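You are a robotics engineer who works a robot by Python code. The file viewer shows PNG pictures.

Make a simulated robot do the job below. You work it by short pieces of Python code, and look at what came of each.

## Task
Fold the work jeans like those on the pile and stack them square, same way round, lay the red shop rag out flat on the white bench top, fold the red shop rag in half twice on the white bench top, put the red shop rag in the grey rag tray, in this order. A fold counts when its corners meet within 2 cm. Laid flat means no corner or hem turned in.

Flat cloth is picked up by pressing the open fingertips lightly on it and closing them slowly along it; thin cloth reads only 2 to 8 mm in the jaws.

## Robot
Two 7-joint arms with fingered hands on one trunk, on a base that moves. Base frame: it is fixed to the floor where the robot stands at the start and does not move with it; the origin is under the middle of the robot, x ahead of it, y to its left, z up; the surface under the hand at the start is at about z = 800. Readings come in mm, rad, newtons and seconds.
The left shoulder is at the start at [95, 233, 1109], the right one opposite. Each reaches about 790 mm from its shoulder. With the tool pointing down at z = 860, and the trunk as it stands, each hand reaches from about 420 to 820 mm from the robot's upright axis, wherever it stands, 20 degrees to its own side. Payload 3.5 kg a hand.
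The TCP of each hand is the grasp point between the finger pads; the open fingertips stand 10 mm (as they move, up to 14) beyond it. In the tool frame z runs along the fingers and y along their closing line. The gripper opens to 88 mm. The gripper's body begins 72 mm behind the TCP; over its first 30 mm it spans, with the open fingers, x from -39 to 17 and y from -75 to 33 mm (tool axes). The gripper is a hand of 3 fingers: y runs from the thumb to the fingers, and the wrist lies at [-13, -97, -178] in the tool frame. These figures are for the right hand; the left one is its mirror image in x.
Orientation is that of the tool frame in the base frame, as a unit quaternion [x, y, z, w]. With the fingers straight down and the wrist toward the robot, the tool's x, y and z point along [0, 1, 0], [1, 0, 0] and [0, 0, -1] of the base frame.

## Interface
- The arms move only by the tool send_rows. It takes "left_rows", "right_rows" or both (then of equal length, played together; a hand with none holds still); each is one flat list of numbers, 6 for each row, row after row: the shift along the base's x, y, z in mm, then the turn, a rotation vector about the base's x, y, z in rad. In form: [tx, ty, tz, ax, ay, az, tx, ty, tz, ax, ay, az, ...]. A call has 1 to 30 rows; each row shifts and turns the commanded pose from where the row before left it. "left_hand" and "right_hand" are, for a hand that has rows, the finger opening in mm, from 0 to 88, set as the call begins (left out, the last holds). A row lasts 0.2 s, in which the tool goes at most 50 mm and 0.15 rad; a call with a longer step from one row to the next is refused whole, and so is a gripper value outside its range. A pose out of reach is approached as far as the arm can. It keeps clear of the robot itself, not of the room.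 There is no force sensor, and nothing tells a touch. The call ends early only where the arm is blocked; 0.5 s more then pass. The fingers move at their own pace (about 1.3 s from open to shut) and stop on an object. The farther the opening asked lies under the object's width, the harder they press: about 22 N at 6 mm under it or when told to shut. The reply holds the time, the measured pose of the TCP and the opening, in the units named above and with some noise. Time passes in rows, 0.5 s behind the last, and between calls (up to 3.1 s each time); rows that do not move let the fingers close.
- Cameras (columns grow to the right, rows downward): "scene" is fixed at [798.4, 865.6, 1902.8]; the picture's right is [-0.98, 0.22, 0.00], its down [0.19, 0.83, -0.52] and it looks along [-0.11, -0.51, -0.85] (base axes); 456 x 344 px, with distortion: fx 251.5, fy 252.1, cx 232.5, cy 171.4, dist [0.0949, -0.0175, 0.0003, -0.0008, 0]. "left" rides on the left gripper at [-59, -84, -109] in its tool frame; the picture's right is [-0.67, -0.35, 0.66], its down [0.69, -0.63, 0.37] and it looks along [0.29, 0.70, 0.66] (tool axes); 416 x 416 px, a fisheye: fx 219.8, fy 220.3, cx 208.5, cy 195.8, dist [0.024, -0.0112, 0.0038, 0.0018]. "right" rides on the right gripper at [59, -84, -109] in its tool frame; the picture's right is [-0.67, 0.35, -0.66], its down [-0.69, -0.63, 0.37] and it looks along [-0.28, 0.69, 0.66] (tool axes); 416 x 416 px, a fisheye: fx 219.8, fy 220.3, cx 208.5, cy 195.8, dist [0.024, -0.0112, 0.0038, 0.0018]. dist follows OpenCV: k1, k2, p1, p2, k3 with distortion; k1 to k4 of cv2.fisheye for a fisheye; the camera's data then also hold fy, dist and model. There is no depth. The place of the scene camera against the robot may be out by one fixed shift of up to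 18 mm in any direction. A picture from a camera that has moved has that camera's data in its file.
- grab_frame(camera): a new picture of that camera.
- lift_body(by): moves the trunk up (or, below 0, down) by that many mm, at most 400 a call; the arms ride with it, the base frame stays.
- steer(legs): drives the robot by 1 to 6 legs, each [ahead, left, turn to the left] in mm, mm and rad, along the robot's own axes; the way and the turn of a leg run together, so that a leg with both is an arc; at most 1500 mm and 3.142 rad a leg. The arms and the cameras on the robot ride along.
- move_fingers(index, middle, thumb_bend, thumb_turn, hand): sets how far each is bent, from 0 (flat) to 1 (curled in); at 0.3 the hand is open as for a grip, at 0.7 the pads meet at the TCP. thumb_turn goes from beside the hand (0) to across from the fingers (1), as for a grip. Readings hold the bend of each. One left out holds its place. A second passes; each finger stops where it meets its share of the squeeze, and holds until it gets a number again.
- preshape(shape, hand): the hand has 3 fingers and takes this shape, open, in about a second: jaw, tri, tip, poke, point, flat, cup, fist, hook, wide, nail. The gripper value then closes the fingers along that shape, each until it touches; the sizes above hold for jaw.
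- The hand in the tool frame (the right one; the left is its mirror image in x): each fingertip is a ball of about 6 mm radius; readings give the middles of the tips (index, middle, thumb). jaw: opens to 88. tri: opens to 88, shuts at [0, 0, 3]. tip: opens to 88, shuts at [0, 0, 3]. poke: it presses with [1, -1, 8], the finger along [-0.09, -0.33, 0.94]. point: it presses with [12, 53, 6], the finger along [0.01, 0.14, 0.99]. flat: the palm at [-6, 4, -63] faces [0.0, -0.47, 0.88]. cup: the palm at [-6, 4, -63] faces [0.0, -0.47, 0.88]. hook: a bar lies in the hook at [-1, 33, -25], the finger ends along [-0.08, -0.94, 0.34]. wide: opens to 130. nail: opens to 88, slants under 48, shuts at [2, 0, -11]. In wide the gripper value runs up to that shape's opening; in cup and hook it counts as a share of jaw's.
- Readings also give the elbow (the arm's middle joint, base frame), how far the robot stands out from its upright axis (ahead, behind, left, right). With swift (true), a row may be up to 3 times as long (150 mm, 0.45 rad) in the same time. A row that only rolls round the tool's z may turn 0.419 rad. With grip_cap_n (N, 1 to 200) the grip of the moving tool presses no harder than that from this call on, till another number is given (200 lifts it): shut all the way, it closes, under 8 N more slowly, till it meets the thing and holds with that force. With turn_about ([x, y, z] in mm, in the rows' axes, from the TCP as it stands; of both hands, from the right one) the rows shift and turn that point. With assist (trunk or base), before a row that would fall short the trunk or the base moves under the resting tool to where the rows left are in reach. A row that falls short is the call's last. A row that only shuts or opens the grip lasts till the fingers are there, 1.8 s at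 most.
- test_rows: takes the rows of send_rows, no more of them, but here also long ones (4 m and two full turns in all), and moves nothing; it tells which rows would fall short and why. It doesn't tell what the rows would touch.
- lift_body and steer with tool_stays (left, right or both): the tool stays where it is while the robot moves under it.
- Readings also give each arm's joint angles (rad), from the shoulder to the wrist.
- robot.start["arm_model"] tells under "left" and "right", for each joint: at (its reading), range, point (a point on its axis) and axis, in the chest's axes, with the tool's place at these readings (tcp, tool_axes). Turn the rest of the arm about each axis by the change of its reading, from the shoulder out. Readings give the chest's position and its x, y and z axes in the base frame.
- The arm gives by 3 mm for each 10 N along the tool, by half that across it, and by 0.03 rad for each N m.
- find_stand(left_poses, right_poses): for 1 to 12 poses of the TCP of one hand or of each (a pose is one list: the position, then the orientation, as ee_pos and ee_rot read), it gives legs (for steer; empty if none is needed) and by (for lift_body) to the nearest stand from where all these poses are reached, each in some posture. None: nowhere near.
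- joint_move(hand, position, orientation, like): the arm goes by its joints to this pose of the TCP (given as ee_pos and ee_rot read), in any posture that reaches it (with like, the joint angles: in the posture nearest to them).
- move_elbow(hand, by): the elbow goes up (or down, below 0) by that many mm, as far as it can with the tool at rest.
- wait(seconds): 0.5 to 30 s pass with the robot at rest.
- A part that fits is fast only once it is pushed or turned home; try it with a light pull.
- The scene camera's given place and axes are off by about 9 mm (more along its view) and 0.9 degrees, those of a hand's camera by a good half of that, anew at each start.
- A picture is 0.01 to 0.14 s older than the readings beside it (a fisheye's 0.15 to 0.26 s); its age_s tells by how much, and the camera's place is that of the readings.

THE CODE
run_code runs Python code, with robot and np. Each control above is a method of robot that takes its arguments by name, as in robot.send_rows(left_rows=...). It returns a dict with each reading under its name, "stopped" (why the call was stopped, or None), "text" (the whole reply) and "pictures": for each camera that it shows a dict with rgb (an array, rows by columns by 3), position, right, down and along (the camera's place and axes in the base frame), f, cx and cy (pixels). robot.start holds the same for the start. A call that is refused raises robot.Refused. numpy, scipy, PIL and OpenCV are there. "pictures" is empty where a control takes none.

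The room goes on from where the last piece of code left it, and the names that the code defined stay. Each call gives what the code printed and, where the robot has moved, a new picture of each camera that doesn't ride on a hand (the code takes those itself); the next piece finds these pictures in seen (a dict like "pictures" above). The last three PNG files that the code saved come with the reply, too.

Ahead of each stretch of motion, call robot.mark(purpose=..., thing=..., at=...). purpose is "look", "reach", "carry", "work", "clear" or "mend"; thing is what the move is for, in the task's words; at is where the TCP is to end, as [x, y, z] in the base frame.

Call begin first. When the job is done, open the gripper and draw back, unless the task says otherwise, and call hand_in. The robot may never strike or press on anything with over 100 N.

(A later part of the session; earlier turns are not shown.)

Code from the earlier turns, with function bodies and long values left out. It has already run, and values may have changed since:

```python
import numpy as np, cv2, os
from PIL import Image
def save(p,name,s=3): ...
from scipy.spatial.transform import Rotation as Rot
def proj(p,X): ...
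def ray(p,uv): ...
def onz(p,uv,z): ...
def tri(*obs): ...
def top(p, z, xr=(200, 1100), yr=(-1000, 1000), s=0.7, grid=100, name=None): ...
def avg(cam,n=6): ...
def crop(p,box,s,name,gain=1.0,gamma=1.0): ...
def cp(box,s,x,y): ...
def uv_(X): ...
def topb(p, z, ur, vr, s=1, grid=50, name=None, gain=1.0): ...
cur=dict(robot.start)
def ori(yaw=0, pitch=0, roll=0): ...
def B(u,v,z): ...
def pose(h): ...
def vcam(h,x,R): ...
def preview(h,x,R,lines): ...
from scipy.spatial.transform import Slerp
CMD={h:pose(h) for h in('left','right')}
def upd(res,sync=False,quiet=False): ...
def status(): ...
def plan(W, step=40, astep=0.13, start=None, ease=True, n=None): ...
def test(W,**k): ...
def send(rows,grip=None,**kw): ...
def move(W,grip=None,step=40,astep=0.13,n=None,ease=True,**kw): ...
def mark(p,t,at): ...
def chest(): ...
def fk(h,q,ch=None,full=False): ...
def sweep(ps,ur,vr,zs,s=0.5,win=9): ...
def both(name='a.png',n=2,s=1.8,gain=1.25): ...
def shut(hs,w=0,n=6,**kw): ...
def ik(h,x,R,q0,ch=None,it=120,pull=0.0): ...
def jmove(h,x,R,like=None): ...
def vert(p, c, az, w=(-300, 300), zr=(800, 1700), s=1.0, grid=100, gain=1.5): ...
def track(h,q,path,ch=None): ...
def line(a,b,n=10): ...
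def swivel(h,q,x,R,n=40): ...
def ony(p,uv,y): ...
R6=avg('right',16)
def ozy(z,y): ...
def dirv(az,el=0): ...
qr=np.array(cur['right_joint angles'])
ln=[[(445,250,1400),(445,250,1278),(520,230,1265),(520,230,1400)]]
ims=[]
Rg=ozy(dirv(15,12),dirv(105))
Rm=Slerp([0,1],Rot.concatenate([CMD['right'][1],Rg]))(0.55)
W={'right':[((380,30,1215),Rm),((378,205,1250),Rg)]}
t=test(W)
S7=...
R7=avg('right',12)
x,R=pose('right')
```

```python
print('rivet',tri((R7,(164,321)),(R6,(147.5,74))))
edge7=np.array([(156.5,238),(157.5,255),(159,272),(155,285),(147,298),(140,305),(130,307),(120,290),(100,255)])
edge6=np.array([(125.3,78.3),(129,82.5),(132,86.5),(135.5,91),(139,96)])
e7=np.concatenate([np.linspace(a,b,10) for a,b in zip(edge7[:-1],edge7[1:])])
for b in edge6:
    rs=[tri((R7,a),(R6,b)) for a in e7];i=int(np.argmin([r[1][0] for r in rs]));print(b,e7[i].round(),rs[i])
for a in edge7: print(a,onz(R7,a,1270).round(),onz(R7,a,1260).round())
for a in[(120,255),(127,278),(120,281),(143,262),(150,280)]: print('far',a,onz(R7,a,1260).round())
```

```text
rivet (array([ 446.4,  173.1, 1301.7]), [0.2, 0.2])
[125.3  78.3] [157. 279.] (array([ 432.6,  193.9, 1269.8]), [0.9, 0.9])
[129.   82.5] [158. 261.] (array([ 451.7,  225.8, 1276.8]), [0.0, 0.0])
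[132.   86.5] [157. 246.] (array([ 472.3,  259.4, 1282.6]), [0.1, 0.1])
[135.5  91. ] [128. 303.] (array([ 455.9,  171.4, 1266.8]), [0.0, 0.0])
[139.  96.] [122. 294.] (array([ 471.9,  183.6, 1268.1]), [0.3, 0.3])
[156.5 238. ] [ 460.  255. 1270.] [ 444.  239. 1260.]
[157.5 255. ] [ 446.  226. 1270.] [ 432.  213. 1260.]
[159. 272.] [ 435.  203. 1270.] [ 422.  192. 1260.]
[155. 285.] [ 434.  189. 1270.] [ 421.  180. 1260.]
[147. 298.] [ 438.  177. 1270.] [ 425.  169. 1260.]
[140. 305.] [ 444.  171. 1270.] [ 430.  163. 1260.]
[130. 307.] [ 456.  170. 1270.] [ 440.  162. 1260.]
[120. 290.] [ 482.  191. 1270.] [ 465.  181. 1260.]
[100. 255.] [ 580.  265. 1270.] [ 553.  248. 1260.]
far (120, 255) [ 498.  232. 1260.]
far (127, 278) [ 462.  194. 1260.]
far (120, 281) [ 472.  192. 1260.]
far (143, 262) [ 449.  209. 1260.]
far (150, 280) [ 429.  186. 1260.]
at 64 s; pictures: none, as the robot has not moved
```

```python
print(R7['position'])
for a,d in[((0,296),190),((0,340),190),((50,275),210),((88,238),250),((35,230),270),((17,240),260),((0,270),200),((50,393),230)]:
    print(a,(R7['position']+ray(R7,a)*d).round())
for a in[(108,106),(93,135),(95,195),(135,100)]:
    print('R6',a,[(ony(R6,a,y).round().tolist(),proj(R7,ony(R6,a,y)).round().tolist()) for y in(60,100,140)])
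qr=np.array(cur['right_joint angles'])
for az,el in[(15,40),(15,50),(10,45)]:
    Rg=ozy(dirv(az,el),dirv(az+90));gp=np.array([457,259,1296.])
    print(az,el,vcam('right',gp,Rg)['position'].round(),track('right',qr,line(pose('right'),(gp,Rg))))
    test({'right':[(gp+[-14,-3,-48],Rg),(gp,Rg)]})
```

```text
[ 307.5   98.4 1172.1]
(0, 296) [ 496.  120. 1188.]
(0, 340) [ 495.   94. 1205.]
(50, 275) [ 503.  165. 1212.]
(88, 238) [ 514.  229. 1224.]
(35, 230) [ 554.  208. 1178.]
(17, 240) [ 553.  184. 1171.]
(0, 270) [ 504.  137. 1177.]
(50, 393) [ 516.   75. 1266.]
R6 (108, 106) [([409.0, 60.0, 1211.0], [-1000.0, -1000.0]), ([421.0, 100.0, 1213.0], [43.0, 357.0]), ([433.0, 140.0, 1214.0], [71.0, 295.0])]
R6 (93, 135) [([422.0, 60.0, 1175.0], [-1000.0, -1000.0]), ([435.0, 100.0, 1171.0], [-33.0, 300.0]), ([449.0, 140.0, 1167.0], [4.0, 243.0])]
R6 (95, 195) [([481.0, 60.0, 1117.0], [-1000.0, -1000.0]), ([504.0, 100.0, 1104.0], [-95.0, 229.0]), ([527.0, 140.0, 1091.0], [-63.0, 195.0])]
R6 (135, 100) [([427.0, 60.0, 1240.0], [59.0, 444.0]), ([442.0, 100.0, 1246.0], [80.0, 378.0]), ([456.0, 140.0, 1252.0], [98.0, 327.0])]
15 40 [ 433.  165. 1180.] (array([ 0.58859859, -0.38143   , -0.63012182,  1.1519665 , -0.33785015,
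        0.40074209, -1.76013786]), np.float64(1.2869949030222507), 0.0024001596393454705)
7 rows: every row is in reach
right fingertips at the last pose, as now bent (base frame): [[448.0, 309.0, 1294.0], [440.0, 308.0, 1306.0], [470.0, 212.0, 1298.0]]
15 50 [ 453.  170. 1173.] (array([ 0.68672174, -0.38143   , -0.61947384,  0.95690283, -0.31631741,
        0.71023722, -2.00304732]), np.float64(0.5083341651796642), 0.0009232194321563883)
8 rows: every row is in reach
right fingertips at the last pose, as now bent (base frame): [[448.0, 309.0, 1295.0], [438.0, 307.0, 1305.0], [470.0, 212.0, 1298.0]]
10 45 [ 435.  169. 1176.] (array([ 0.63864984, -0.38143   , -0.67933601,  1.06052604, -0.02474275,
        0.52793267, -2.18326948]), np.float64(0.5238660245649877), 0.000963532715364432)
7 rows: every row is in reach
right fingertips at the last pose, as now bent (base frame): [[453.0, 309.0, 1295.0], [443.0, 309.0, 1305.0], [466.0, 211.0, 1298.0]]
at 64 s; pictures: scene
```

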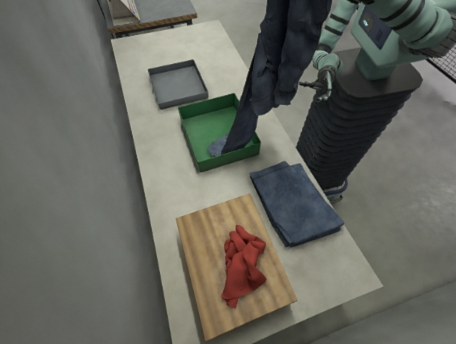

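```python
for az,el in[(0,40),(3,42),(5,38)]:
    Rg=ozy(dirv(az,el),dirv(az+90));gp=np.array([461,260,1296.])
    print(az,el,vcam('right',gp,Rg)['position'].round(),track('right',qr,line(pose('right'),(gp,Rg))))
    test({'right':[(gp+[-14,-2,-48],Rg),(gp,Rg)]})
```

```text
0 40 [ 413.  175. 1180.] (array([ 0.68713172, -0.38143   , -0.80744134,  1.07786662,  0.76384329,
        0.55861773, -2.91818188]), np.float64(0.519270962293081), 0.0009381520461384433)
7 rows: every row is in reach
right fingertips at the last pose, as now bent (base frame): [[465.0, 310.0, 1294.0], [457.0, 311.0, 1306.0], [461.0, 211.0, 1298.0]]
3 42 [ 422.  173. 1178.] (array([ 0.67217852, -0.38143   , -0.76499314,  1.06546112,  0.51695657,
        0.52661907, -2.68407366]), np.float64(0.5221285329723839), 0.0009475506277507646)
7 rows: every row is in reach
right fingertips at the last pose, as now bent (base frame): [[462.0, 310.0, 1294.0], [454.0, 311.0, 1305.0], [463.0, 211.0, 1298.0]]
5 38 [ 417.  171. 1182.] (array([ 0.63338372, -0.38143   , -0.74404527,  1.13767525,  0.57788472,
        0.40462786, -2.65840777]), np.float64(1.071496026717766), 0.0019647127904572365)
6 rows: every row is in reach
right fingertips at the last pose, as now bent (base frame): [[460.0, 310.0, 1294.0], [453.0, 311.0, 1306.0], [465.0, 211.0, 1298.0]]
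at 64 s; pictures: scene
```

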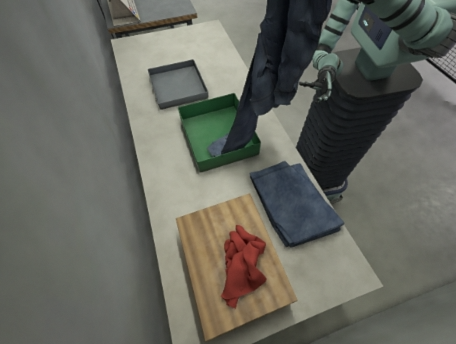

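```python
Rg=ozy(dirv(3,38),dirv(93));gp=np.array([461,260,1296.])
W={'right':[((415,245,1238),Slerp([0,1],Rot.concatenate([CMD['right'][1],Rg]))(0.7)),((450,258,1250),Rg)]}
t=test(W)
if 'every row' in t:
    mark('reach','work jeans',gp)
    move(W,grip={'right':60},step=22); status()
    R8=avg('right',6);S8=avg('scene',8)
    crop(R8,(0,100,300,416),3.4,'a.png',2.0);crop(S8,(240,30,350,135),8,'b.png',2.2,0.9)
    print(cur['right_fingertips'],proj(R8,[460,257,1270]))
```

```text
5 rows: every row is in reach
right fingertips at the last pose, as now bent (base frame): [[451.0, 308.0, 1248.0], [443.0, 309.0, 1260.0], [453.0, 209.0, 1252.0]]
left [ 513.   154.3 1919.7] bench [ 529.    84.2 1919.7] w 0.0 err [-0.4  4.8 -0.7] 0.003 elbow [282.9, 172.5, 1556.7] q [ 2.04  0.3  -0.3   0.81 -0.76 -1.2   1.02]
right [ 450.2  259.7 1251.4] bench [ 480.9  197.  1251.4] w 63.0 err [0.2 1.7 1.4] 0.011 elbow [267.1, -114.5, 1255.6] q [ 1.19 -0.15 -1.57  1.08 -0.89 -1.26  0.69]
t 66.3 base [3.6, -1.4, 0.002] trunk [-455.0, 0.0] chest [-25.3, 1.2, 1378.3]
[[4.9, 35.6, 3.2], [-9.1, 36.2, 2.6], [-0.3, -36.4, 2.2]] [192.50069965 253.20725717]
at 67 s; pictures: scene, a.png, b.png
```

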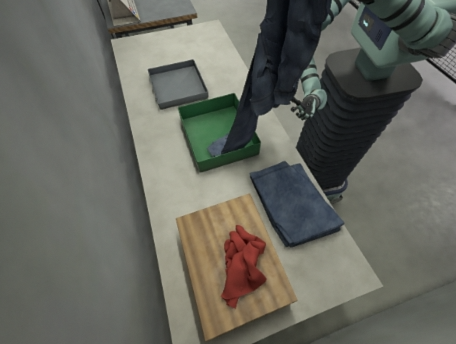

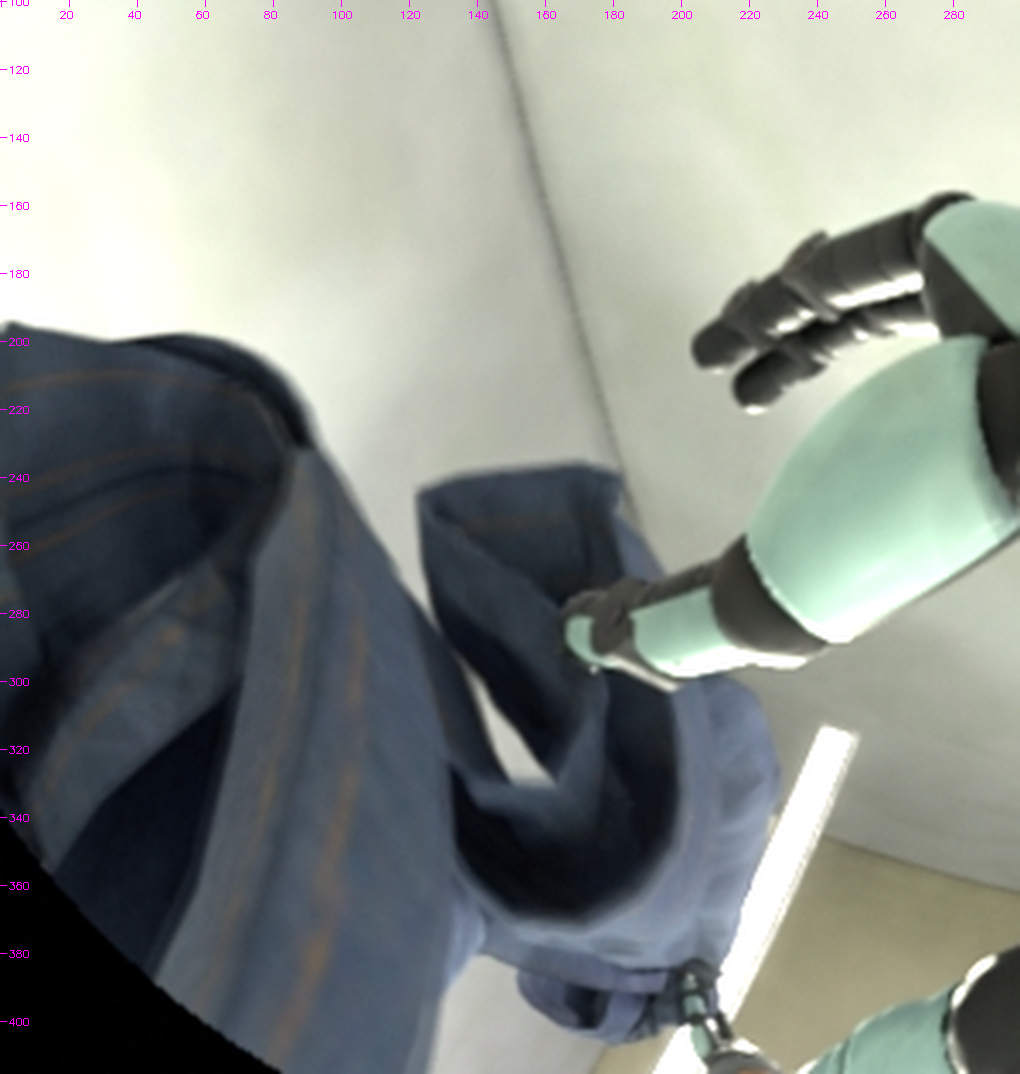

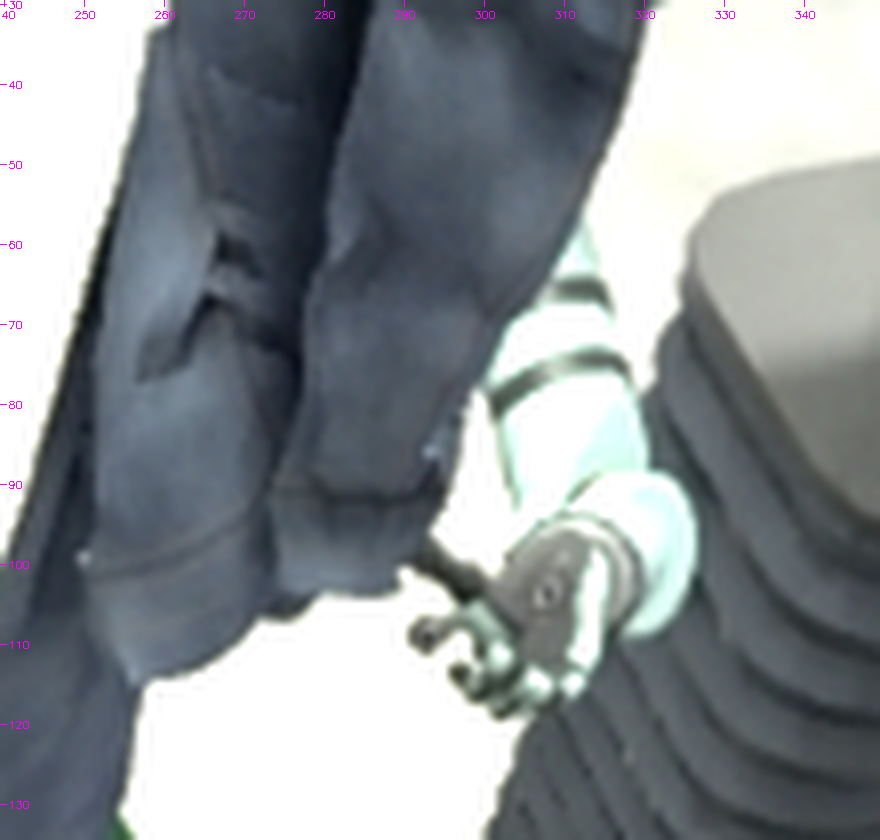

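```python
print(tri((R7,(156.5,238)),(R8,(182.5,239.5))),tri((R7,(156.5,238)),(R8,(172,236))),tri((R7,(120,255)),(R8,(122,243.5))))
print(tri((R7,(156.5,238)),(R8,(182.5,239.5)),(S8,(289.5,102.5))))
for a in[(182.5,239.5),(181,260),(197,300),(198,335),(185,362),(170,372),(150,366),(133,345),(122,244),(172,236),(127,285),(162,330),(175,297),(130,255)]: print(a,onz(R8,a,1268).round())
x,R=pose('right');print([ (x+R.apply(f)).round() for f in cur['right_fingertips']])
crop(R8,(110,220,240,390),6,'a.png',3.0)
```

```text
(array([ 479.8,  276.4, 1283. ]), [0.9, 0.9]) (array([ 494.4,  287.1, 1291.6]), [2.1, 2.1]) (array([ 525.6,  252.3, 1272.9]), [0.3, 0.3])
(array([ 470. ,  268.7, 1277.1]), [2.6, 5.9, 6.8])
(182.5, 239.5) [ 472.  266. 1268.]
(181, 260) [ 465.  248. 1268.]
(197, 300) [ 444.  221. 1268.]
(198, 335) [ 436.  199. 1268.]
(185, 362) [ 437.  182. 1268.]
(170, 372) [ 443.  173. 1268.]
(150, 366) [ 455.  172. 1268.]
(133, 345) [ 470.  180. 1268.]
(122, 244) [ 521.  249. 1268.]
(172, 236) [ 481.  268. 1268.]
(127, 285) [ 495.  217. 1268.]
(162, 330) [ 457.  196. 1268.]
(175, 297) [ 458.  219. 1268.]
(130, 255) [ 507.  241. 1268.]
[array([ 454.,  296., 1249.]), array([ 445.,  296., 1260.]), array([ 454.,  223., 1253.])]
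at 67 s; pictures: a.png
```

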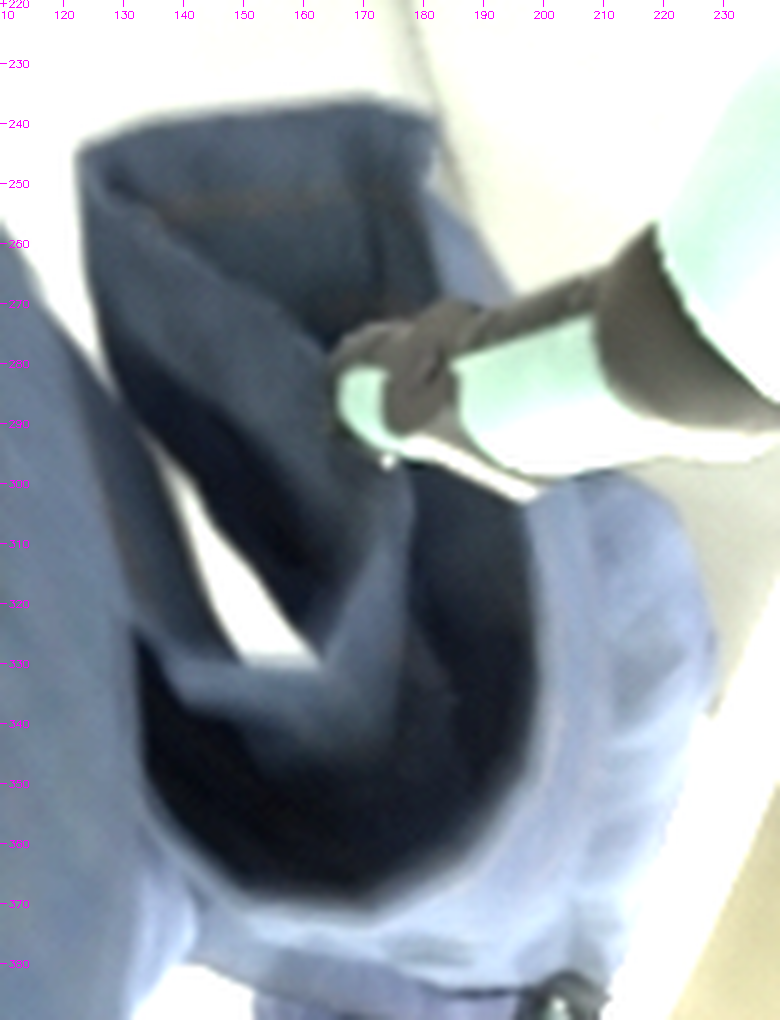

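```python
gp=np.array([477,275,1302.])
W={'right':[((470,275,1260),Rg),(gp,Rg)]}
t=test(W)
if 'every row' in t:
    mark('reach','work jeans',gp)
    move(W,grip={'right':48},step=16); status()
    R9=avg('right',3);S9=avg('scene',4)
    crop(R9,(0,100,300,416),3.2,'a.png',2.2);crop(S9,(240,30,350,135),7,'b.png',2.2,0.9)
```

```text
2 rows: every row is in reach
right fingertips at the last pose, as now bent (base frame): [[480.0, 312.0, 1301.0], [471.0, 312.0, 1312.0], [480.0, 240.0, 1305.0]]
left [ 513.2  154.5 1919.6] bench [ 529.3   84.3 1919.6] w 0.0 err [-0.2  5.  -0.8] 0.003 elbow [282.9, 172.5, 1556.7] q [ 2.04  0.3  -0.3   0.81 -0.76 -1.2   1.02]
right [ 476.7  277.7 1303.1] bench [ 509.6  211.3 1303.1] w 46.7 err [-0.3  2.7  1.1] 0.011 elbow [279.4, -99.3, 1283.6] q [ 1.31 -0.17 -1.48  1.03 -0.85 -1.15  0.65]
t 68.8 base [3.6, -1.4, 0.002] trunk [-455.0, 0.0] chest [-25.2, 1.3, 1378.3]
at 70 s; pictures: scene, a.png, b.png
```

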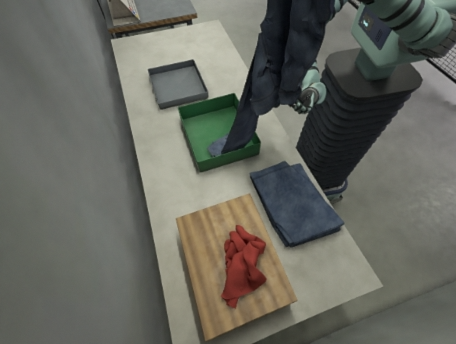

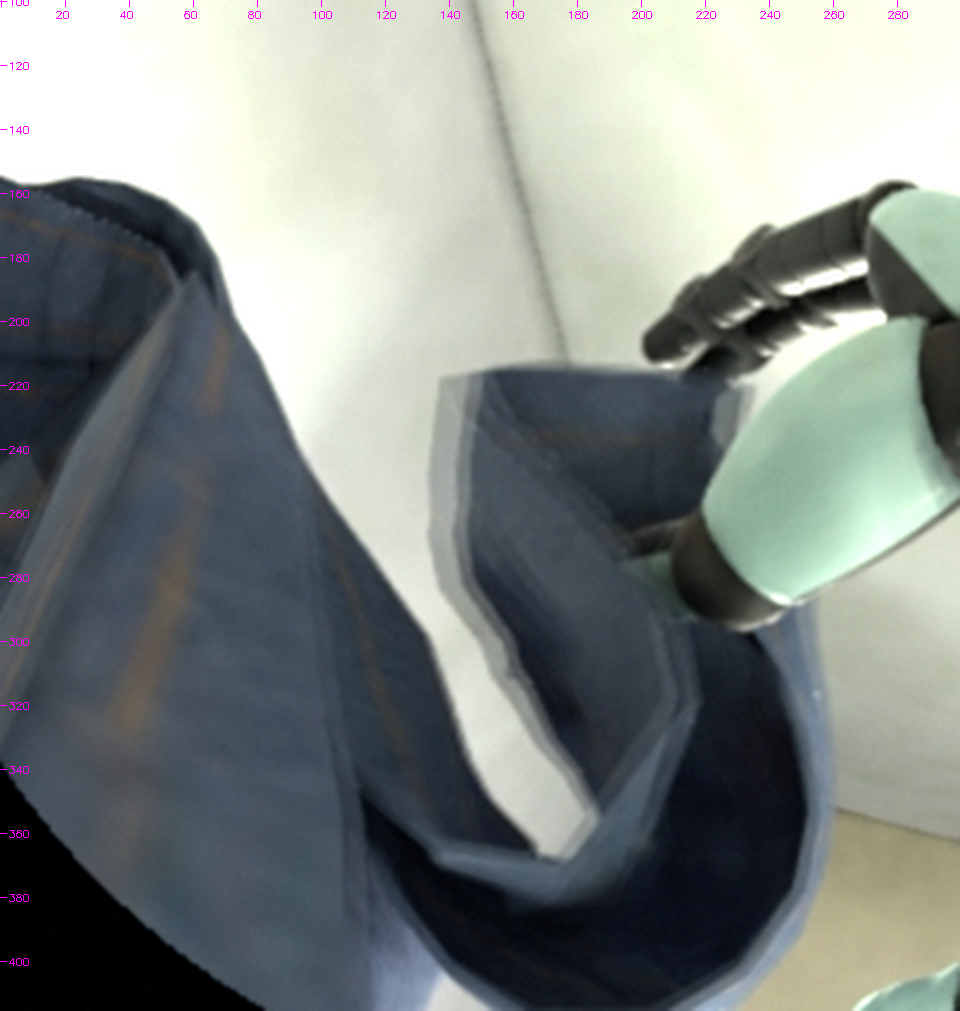

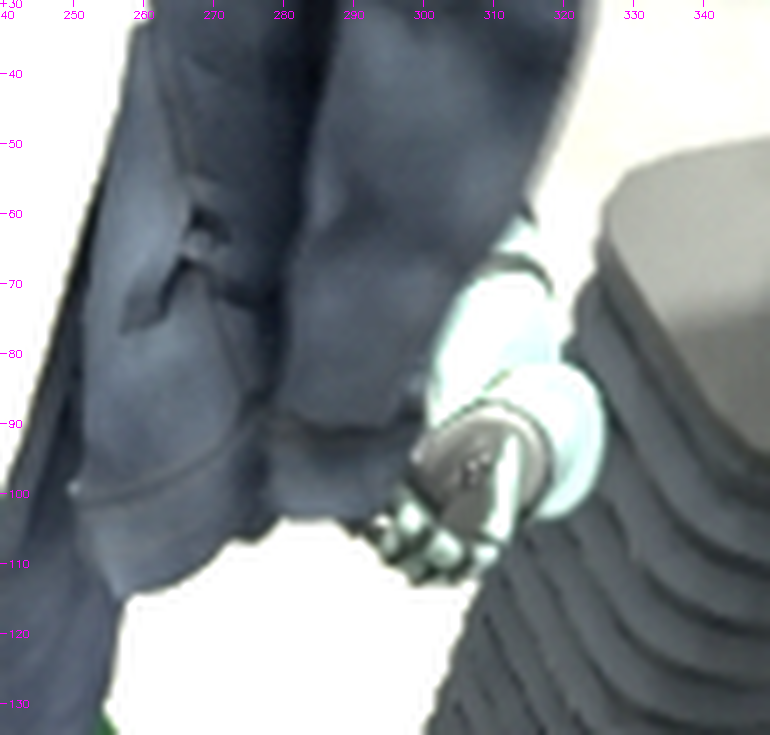

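```python
shut('right',n=5); status(); print(cur['right_fingertips'],cur['right_bend'])
R9=avg('right',1);S9=avg('scene',4)
crop(R9,(0,100,300,416),3.2,'a.png',2.2);crop(S9,(240,30,350,135),7,'b.png',2.2,0.9)
```

```text
left [ 513.3  154.4 1919.6] bench [ 529.4   84.2 1919.6] w 0.0 err [-0.1  4.9 -0.8] 0.003 elbow [282.9, 172.5, 1556.7] q [ 2.04  0.3  -0.3   0.81 -0.76 -1.2   1.02]
right [ 476.2  276.  1304.3] bench [ 508.9  209.7 1304.3] w 0.0 err [-0.8  1.   2.3] 0.011 elbow [276.4, -103.0, 1283.3] q [ 1.31 -0.16 -1.48  1.04 -0.84 -1.16  0.65]
t 73.3 base [3.6, -1.4, 0.002] trunk [-455.0, 0.0] chest [-25.1, 1.3, 1378.3]
[[6.4, 3.2, 4.3], [-9.8, 0.4, 3.3], [0.5, -7.7, 3.5]] [0.69, 0.71, 0.7, 1.0]
at 74 s; pictures: scene, a.png, b.png
```

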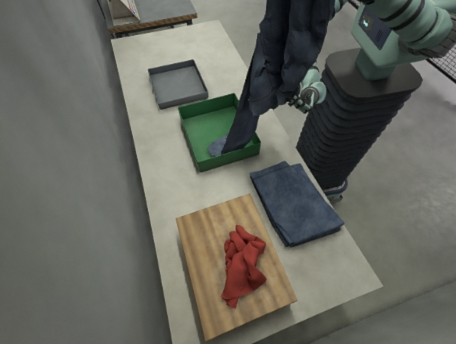

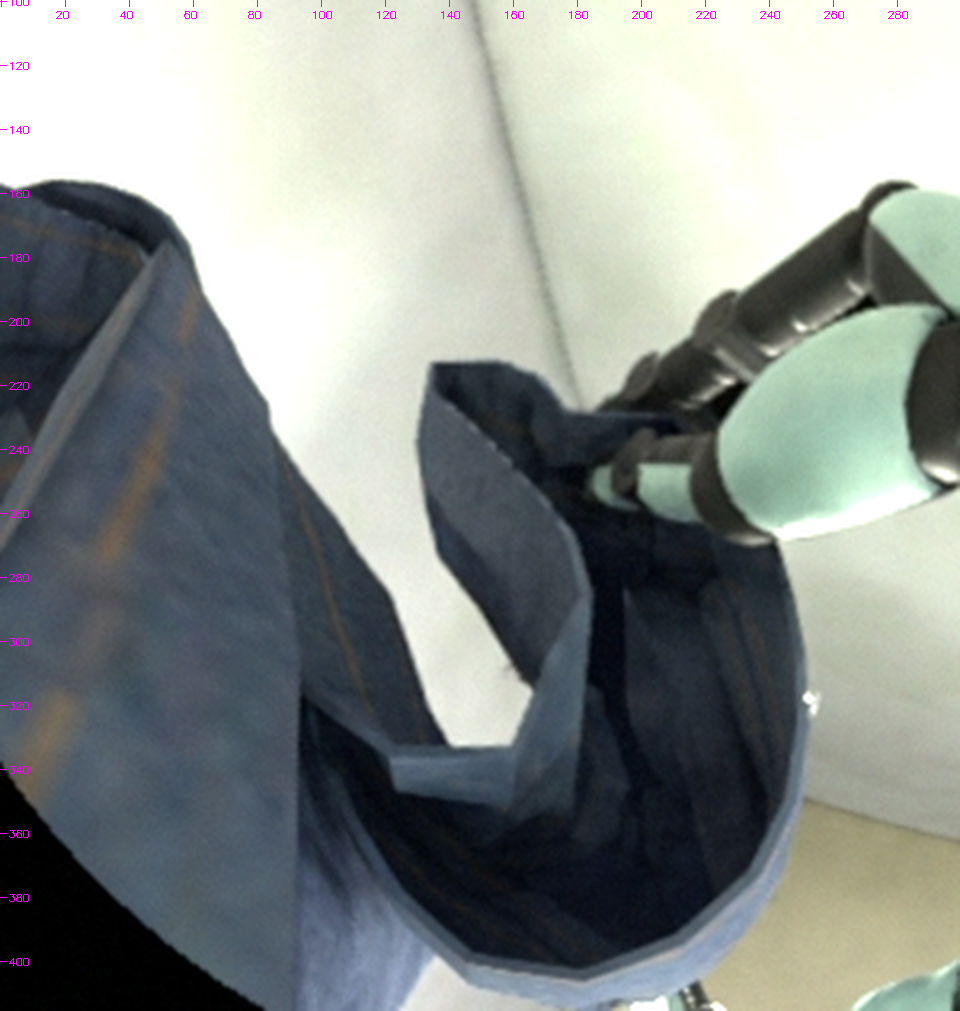

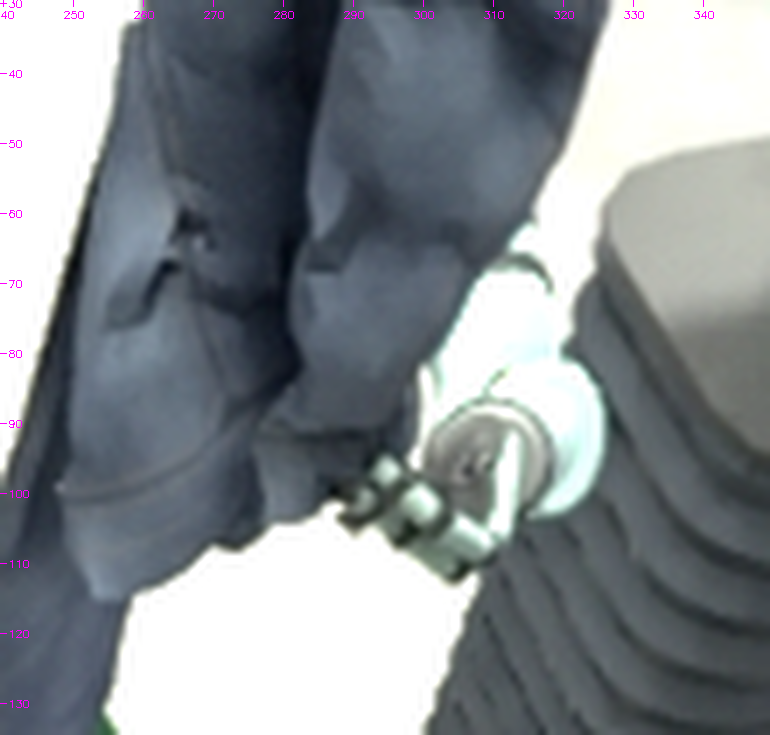

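```python
R0_=CMD['right'][1];R1_=ori(5,88)
sl=Slerp([0,1],Rot.concatenate([R0_,R1_]))
W={'right':[((445,150,1390),sl(0.35)),((480,0,1560),sl(0.75)),((540,-70,1800),R1_)],
   'left':[((570,230,1830),ori(35,95)),((610,310,1620),ori(15,80)),((620,290,1350),ori(0,55))]}
t=test(W)
if 'every row' in t:
    mark('carry','work jeans',W['right'][-1][0])
    move(W,step=32,astep=0.11); status(); print(cur['right_fingertips'])
    La,Ra=both(n=1,gain=1.5)
```

```text
19 rows: every row is in reach
left fingertips at the last pose, as now bent (base frame): [[626.0, 286.0, 1353.0], [625.0, 302.0, 1348.0], [613.0, 293.0, 1336.0]]
right fingertips at the last pose, as now bent (base frame): [[543.0, -63.0, 1804.0], [543.0, -79.0, 1802.0], [543.0, -69.0, 1793.0]]
left [ 620.7  293.4 1351.3] bench [ 654.4  207.6 1351.3] w 0.0 err [0.7 3.4 1.3] 0.007 elbow [210.2, 372.5, 1188.1] q [ 0.59  0.54  0.    1.86  0.41 -0.98  0.66]
right [ 538.8  -67.2 1799.3] bench [ 524.9 -138.8 1799.3] w 0.0 err [-1.2  2.8 -0.7] 0.004 elbow [324.3, -242.0, 1466.9] q [ 1.67  0.42 -0.27  1.51  0.18 -1.19  1.  ]
t 79.3 base [3.6, -1.4, 0.002] trunk [-455.0, 0.0] chest [-25.5, 1.1, 1380.3]
[[6.6, -0.4, 2.9], [-7.4, 2.0, 4.3], [-0.8, -6.2, 3.3]]
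at 80 s; pictures: scene, a.png
```

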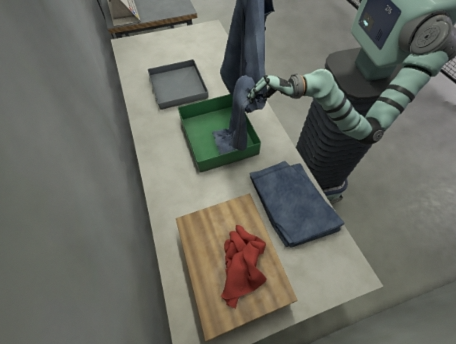

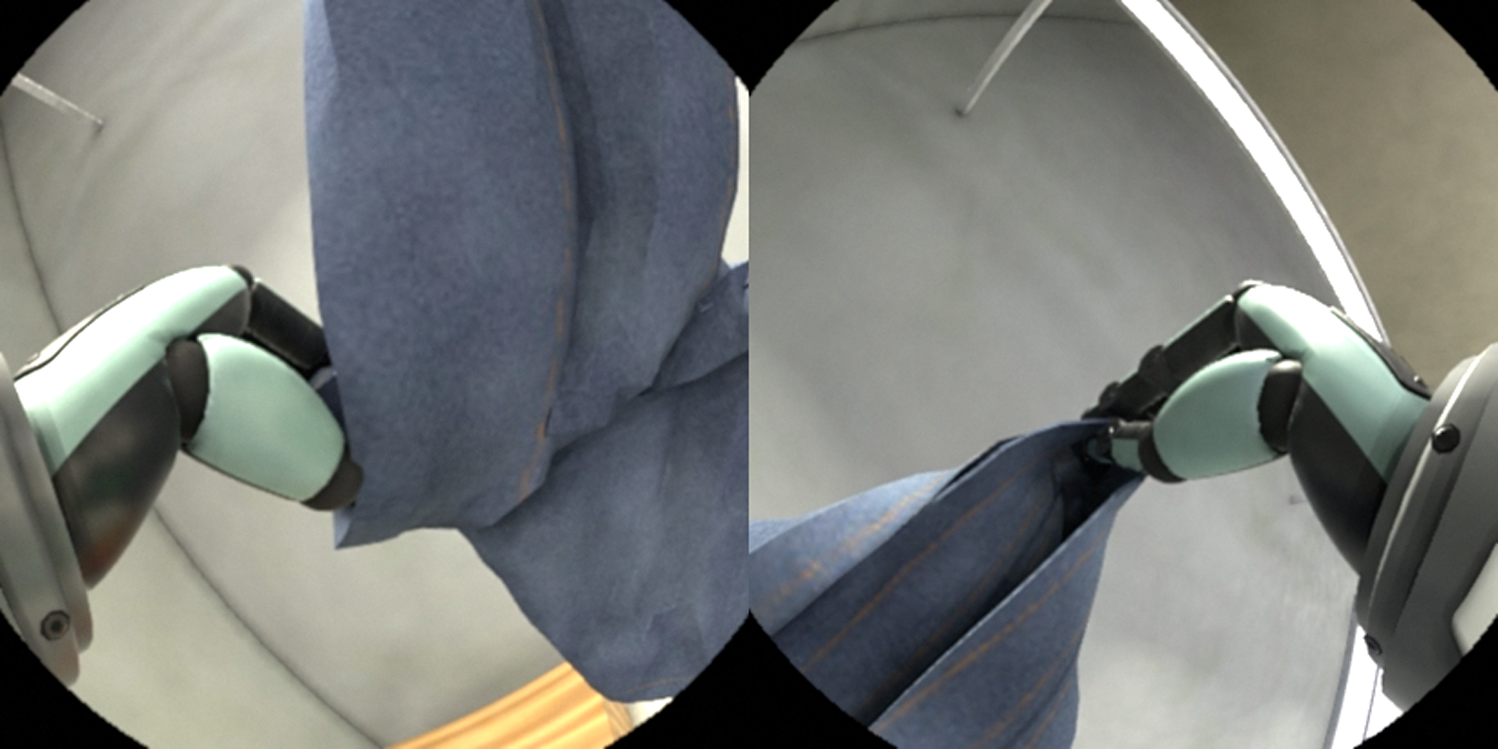

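```python
W={'left':[((620,110,1140),ori(-15,20))]}
t=test(W)
if 'every row' in t:
    mark('carry','work jeans',W['left'][-1][0])
    move(W,step=35)
    mark('clear','work jeans',(500,260,1330))
    shut('left',88,n=4)
    W={'left':[((540,200,1200),ori(-25,35)),((470,260,1340),ori(-45,55))]}
    t=test(W)
    if 'every row' in t: move(W,step=35)
    status(); print(cur['right_fingertips'])
    La,Ra=both(n=1,gain=1.5)
```

```text
8 rows: every row is in reach
left fingertips at the last pose, as now bent (base frame): [[623.0, 106.0, 1138.0], [622.0, 122.0, 1136.0], [605.0, 114.0, 1132.0]]
STOPPED stopped in row 4 (right hand): the arm was blocked; the commanded pose is now the measured one
t: 84.3
left_ee_pos: [617.2, 248.8, 1302.7]
left_ee_rot: [0.671, 0.626, 0.279, 0.282]
left_gripper_width: 0.0
left_shape: jaw
left_bend: [0.67, 0.72, 0.65, 0.99]
left_fingertips: [[-4.7, 5.4, 4.3], [8.8, -2.1, 3.6], [-5.0, -14.1, 3.2]]
left_joint angles: [0.586, 0.492, -0.08, 1.855, 0.468, -1.094, 0.665]
left_elbow: [210.0, 358.8, 1180.9]
right_ee_pos: [538.9, -66.7, 1797.5]
right_ee_rot: [0.484, 0.53, 0.512, 0.472]
right_gripper_width: 0.0
right_shape: jaw
right_bend: [0.71, 0.71, 0.7, 1.0]
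right_fingertips: [[6.4, -1.3, 2.7], [-7.5, 1.2, 2.8], [-0.8, -6.2, 3.3]]
right_joint angles: [1.665, 0.422, -0.272, 1.513, 0.173, -1.19, 0.997]
right_elbow: [326.2, -244.5, 1462.4]
left joints allow a turn about the tool's z of: [4.887, -1.222]
trunk travel left (down, up): [-455.0, -1.0]
robot x, y, heading: [3.6, -1.5, 0.002]
stands out: [632.0, 230.0, 431.0, 311.0]
chest position: [-25.7, 1.6, 1380.3]
chest axes: [[1.0, -0.0001, -0.0034], [0.0001, 1.0, -0.0009], [0.0034, 0.0009, 1.0]]
stopped in row 4 (right hand): the arm was blocked; the commanded pose is now the measured one
STOPPED stopped in row 1 (right hand): the arm was blocked; the commanded pose is now the measured one
t: 85.6
left_ee_pos: [616.4, 248.9, 1303.1]
left_ee_rot: [0.671, 0.627, 0.278, 0.283]
left_gripper_width: 88.1
left_shape: jaw
left_bend: [0.3, 0.3, 0.3, 0.97]
left_fingertips: [[-4.5, 50.4, 1.6], [9.6, 49.9, 3.6], [-0.3, -50.7, 1.8]]
left_joint angles: [0.585, 0.49, -0.08, 1.852, 0.468, -1.086, 0.665]
left_elbow: [209.2, 360.5, 1178.9]
right_ee_pos: [538.0, -68.0, 1798.2]
right_ee_rot: [0.484, 0.529, 0.511, 0.473]
right_gripper_width: 0.0
right_shape: jaw
right_bend: [0.71, 0.71, 0.7, 1.0]
right_fingertips: [[6.4, -1.3, 2.7], [-7.5, 1.2, 2.8], [-0.8, -6.2, 3.3]]
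right_joint angles: [1.663, 0.424, -0.271, 1.518, 0.175, -1.196, 0.995]
right_elbow: [326.9, -247.3, 1463.1]
left joints allow a turn about the tool's z of: [4.887, -1.222]
trunk travel left (down, up): [-455.0, -1.0]
robot x, y, heading: [3.6, -1.4, 0.002]
stands out: [662.0, 230.0, 430.0, 312.0]
chest position: [-25.8, 0.1, 1380.7]
chest axes: [[1.0, 0.0, -0.0031], [0.0, 1.0, -0.0002], [0.0031, 0.0002, 1.0]]
stopped in row 1 (right hand): the arm was blocked; the commanded pose is now the measured one
11 rows: every row is in reach
left fingertips at the last pose, as now bent (base frame): [[489.0, 235.0, 1379.0], [500.0, 244.0, 1378.0], [451.0, 280.0, 1297.0]]
STOPPED stopped in row 1 (right hand): the arm was blocked; the commanded pose is now the measured one
t: 86.9
left_ee_pos: [616.5, 249.4, 1302.9]
left_ee_rot: [0.67, 0.628, 0.277, 0.283]
left_gripper_width: 88.1
left_shape: jaw
left_bend: [0.3, 0.3, 0.29, 0.97]
left_fingertips: [[-4.5, 50.4, 1.6], [9.6, 49.9, 3.6], [0.1, -49.7, 0.8]]
left_joint angles: [0.585, 0.49, -0.079, 1.852, 0.469, -1.087, 0.663]
left_elbow: [209.2, 360.5, 1178.9]
right_ee_pos: [537.6, -67.6, 1794.2]
right_ee_rot: [0.485, 0.529, 0.511, 0.474]
right_gripper_width: 0.0
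right_shape: jaw
right_bend: [0.71, 0.71, 0.7, 1.0]
right_fingertips: [[6.1, -1.3, 2.0], [-7.5, 1.2, 2.8], [-0.8, -6.2, 3.3]]
right_joint angles: [1.655, 0.422, -0.271, 1.527, 0.169, -1.197, 0.997]
right_elbow: [324.1, -245.4, 1460.8]
left joints allow a turn about the tool's z of: [4.887, -1.222]
trunk travel left (down, up): [-455.0, -1.0]
robot x, y, heading: [3.6, -1.4, 0.002]
stands out: [662.0, 230.0, 430.0, 312.0]
chest position: [-25.6, 0.6, 1380.7]
chest axes: [[1.0, 0.0, -0.0032], [0.0, 1.0, -0.0005], [0.0032, 0.0005, 1.0]]
stopped in row 1 (right hand): the arm was blocked; the commanded pose is now the measured one
left [ 616.5  249.4 1302.9] bench [ 644.4  164.5 1302.9] w 88.1 err [0. 0. 0.] 0.0 elbow [209.2, 360.5, 1178.9] q [ 0.58  0.49 -0.08  1.85  0.47 -1.09  0.66]
right [ 537.6  -67.6 1794.2] bench [ 523.7 -139.  1794.2] w 0.0 err [0. 0. 0.] 0.0 elbow [324.1, -245.4, 1460.8] q [ 1.66  0.42 -0.27  1.53  0.17 -1.2   1.  ]
t 86.9 base [3.6, -1.4, 0.002] trunk [-455.0, -1.0] chest [-25.6, 0.6, 1380.7]
[[6.1, -1.3, 2.0], [-7.5, 1.2, 2.8], [-0.8, -6.2, 3.3]]
at 87 s; pictures: scene, a.png
```

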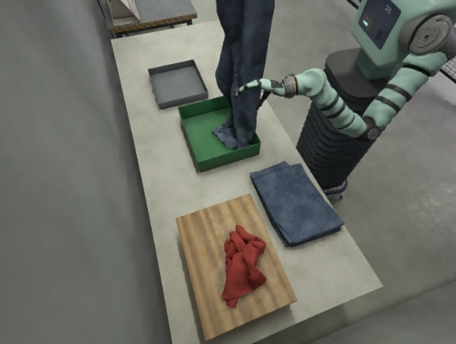

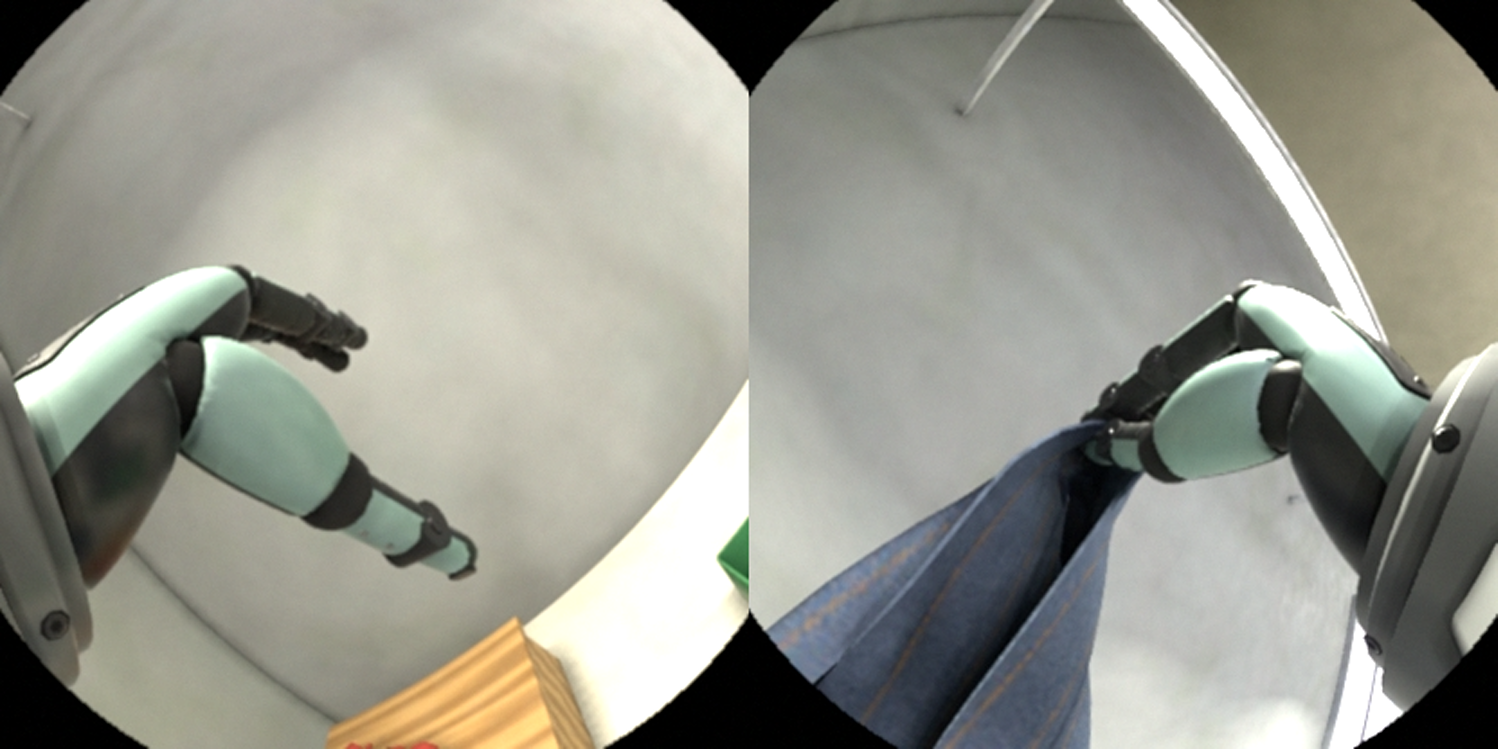

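```python
S10=avg('scene',6);R10=avg('right',2)
crop(S10,(160,0,330,185),5.5,'a.png',1.9);crop(R10,(0,130,300,416),3.4,'b.png',1.5)
for k,uv in{'FL':(197.5,161.8),'NL':(259.8,142.8),'FR':(177.5,106.8),'NR':(234.2,93.2)}.items(): print(k,uv_(onz(S10,uv,900)))
p,R,pts,_=fk('right',cur['right_joint angles'],full=True);print(pts.round())
print(robot.test_rows(right_rows=[0,0,20,0,0,0])['text'])
```

```text
FL [832.8  69.9 900. ]
NL [508.6  68.8 900. ]
FR [ 833.3 -313.   900. ]
NR [ 504.8 -306.5  900. ]
[[  11. -173. 1381.]
 [  31. -234. 1402.]
 [ 120. -242. 1412.]
 [ 327. -246. 1461.]
 [ 355. -201. 1541.]
 [ 354.  -97. 1705.]
 [ 399.  -93. 1737.]]
every row is in reach
right fingertips at the last pose, as now bent (base frame): [[539.0, -61.0, 1813.0], [541.0, -74.0, 1815.0], [540.0, -68.0, 1808.0]]
at 92 s; pictures: scene, a.png, b.png
```

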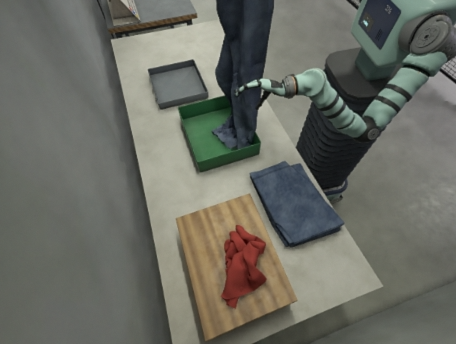

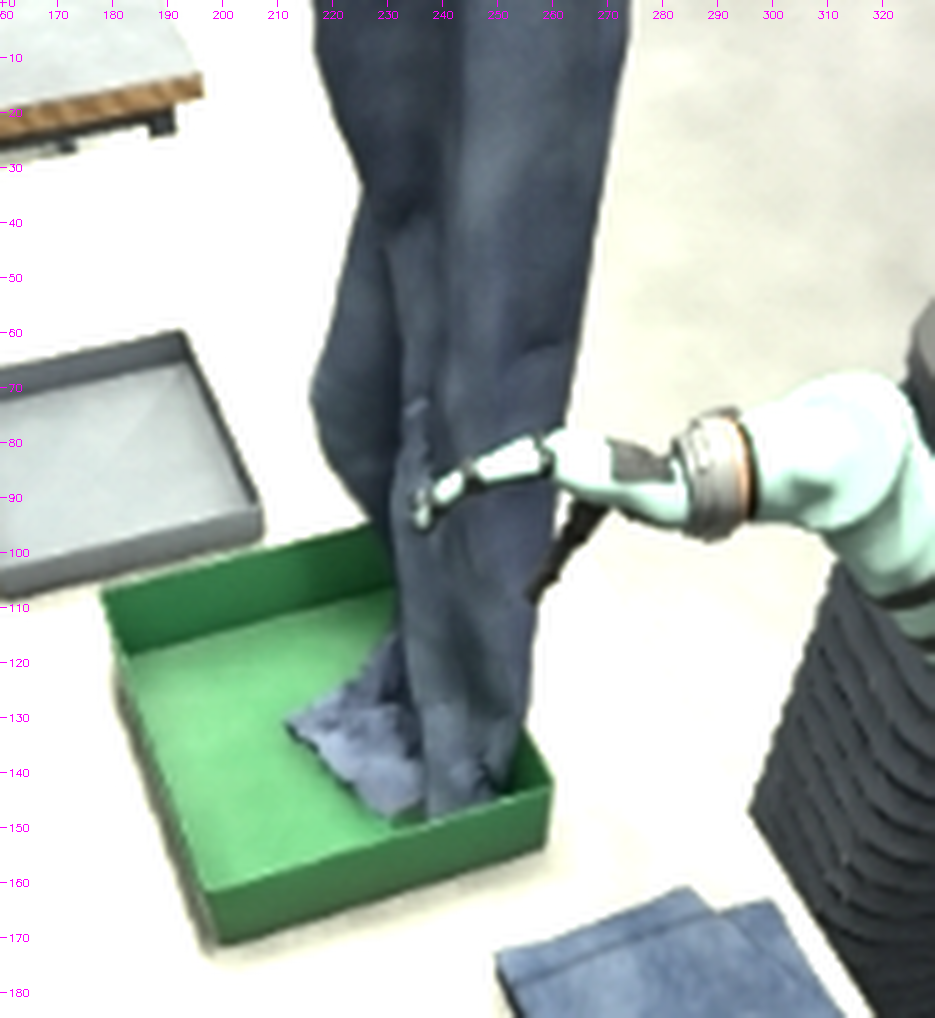

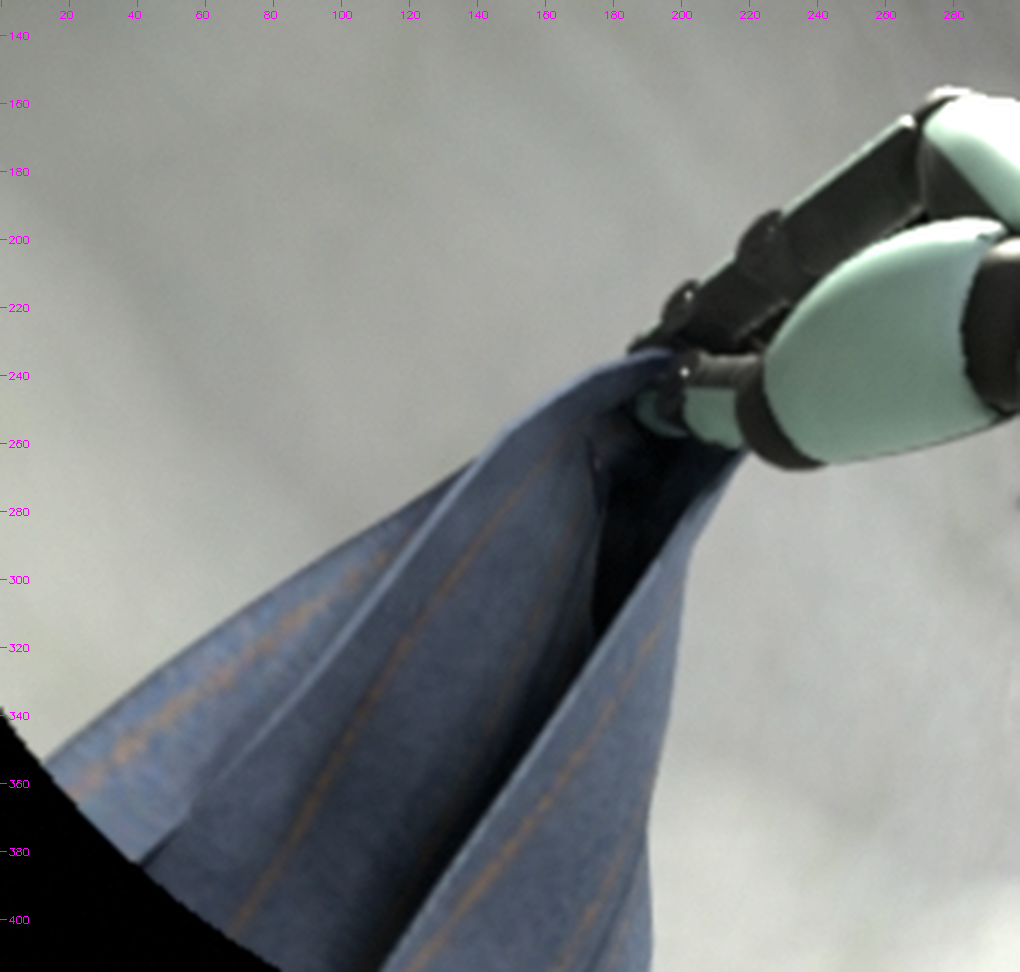

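```python
class Halt(Exception): pass
def go(W,purpose=None,thing=None,**k):
    pk={a:k[a] for a in('step','astep','n','ease') if a in k}
    import io,contextlib
    buf=io.StringIO()
    with contextlib.redirect_stdout(buf): t=test(W,**pk)
    if 'every row is in reach' not in t: print(t); raise Halt('not in reach')
    if purpose:
        at=[p for p,r in next(iter(W.values())) if p is not None]; mark(purpose,thing,at[-1] if at else CMD[next(iter(W))][0])
    if not move(W,**k): raise Halt('stopped')
W={'left':[((500,230,1480),ori(-45,58))],'right':[((560,-60,1880),ori(5,95))]}
try: go(W,'reach','work jeans',step=30)
except Halt as e: print(e)
status(); print(cur['right_fingertips'])
La,Ra=both(n=1,gain=1.5)
```

```text
STOPPED stopped in row 2 (right hand): the arm was blocked; the commanded pose is now the measured one
t: 93.2
left_ee_pos: [612.5, 249.0, 1309.2]
left_ee_rot: [0.676, 0.617, 0.276, 0.292]
left_gripper_width: 88.1
left_shape: jaw
left_bend: [0.3, 0.3, 0.29, 0.97]
left_fingertips: [[-4.5, 50.4, 1.6], [9.6, 49.9, 3.6], [-0.8, -49.9, 1.2]]
left_joint angles: [0.579, 0.51, -0.073, 1.874, 0.508, -1.079, 0.649]
left_elbow: [206.5, 364.8, 1181.3]
right_ee_pos: [538.3, -67.7, 1795.7]
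right_ee_rot: [0.484, 0.527, 0.514, 0.474]
right_gripper_width: 0.0
right_shape: jaw
right_bend: [0.71, 0.71, 0.7, 1.0]
right_fingertips: [[6.1, -1.3, 2.0], [-7.5, 1.2, 2.8], [-0.8, -6.2, 3.3]]
right_joint angles: [1.658, 0.419, -0.271, 1.518, 0.159, -1.187, 1.0]
right_elbow: [327.7, -243.9, 1460.4]
left joints allow a turn about the tool's z of: [4.887, -1.396]
right joints allow a turn about the tool's z of: [1.222, -2.443]
trunk travel left (down, up): [-455.0, -1.0]
robot x, y, heading: [3.6, -1.4, 0.002]
stands out: [657.0, 230.0, 436.0, 311.0]
chest position: [-25.6, 0.1, 1380.3]
chest axes: [[1.0, 0.0001, -0.0031], [-0.0001, 1.0, -0.0006], [0.0031, 0.0006, 1.0]]
stopped in row 2 (right hand): the arm was blocked; the commanded pose is now the measured one
stopped
left [ 612.5  249.  1309.2] bench [ 640.3  164.7 1309.2] w 88.1 err [0. 0. 0.] 0.0 elbow [206.5, 364.8, 1181.3] q [ 0.58  0.51 -0.07  1.87  0.51 -1.08  0.65]
right [ 538.3  -67.7 1795.7] bench [ 524.4 -139.2 1795.7] w 0.0 err [0. 0. 0.] 0.0 elbow [327.7, -243.9, 1460.4] q [ 1.66  0.42 -0.27  1.52  0.16 -1.19  1.  ]
t 93.2 base [3.6, -1.4, 0.002] trunk [-455.0, -1.0] chest [-25.6, 0.1, 1380.3]
[[6.1, -1.3, 2.0], [-7.5, 1.2, 2.8], [-0.8, -6.2, 3.3]]
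at 94 s; pictures: scene, a.png
```

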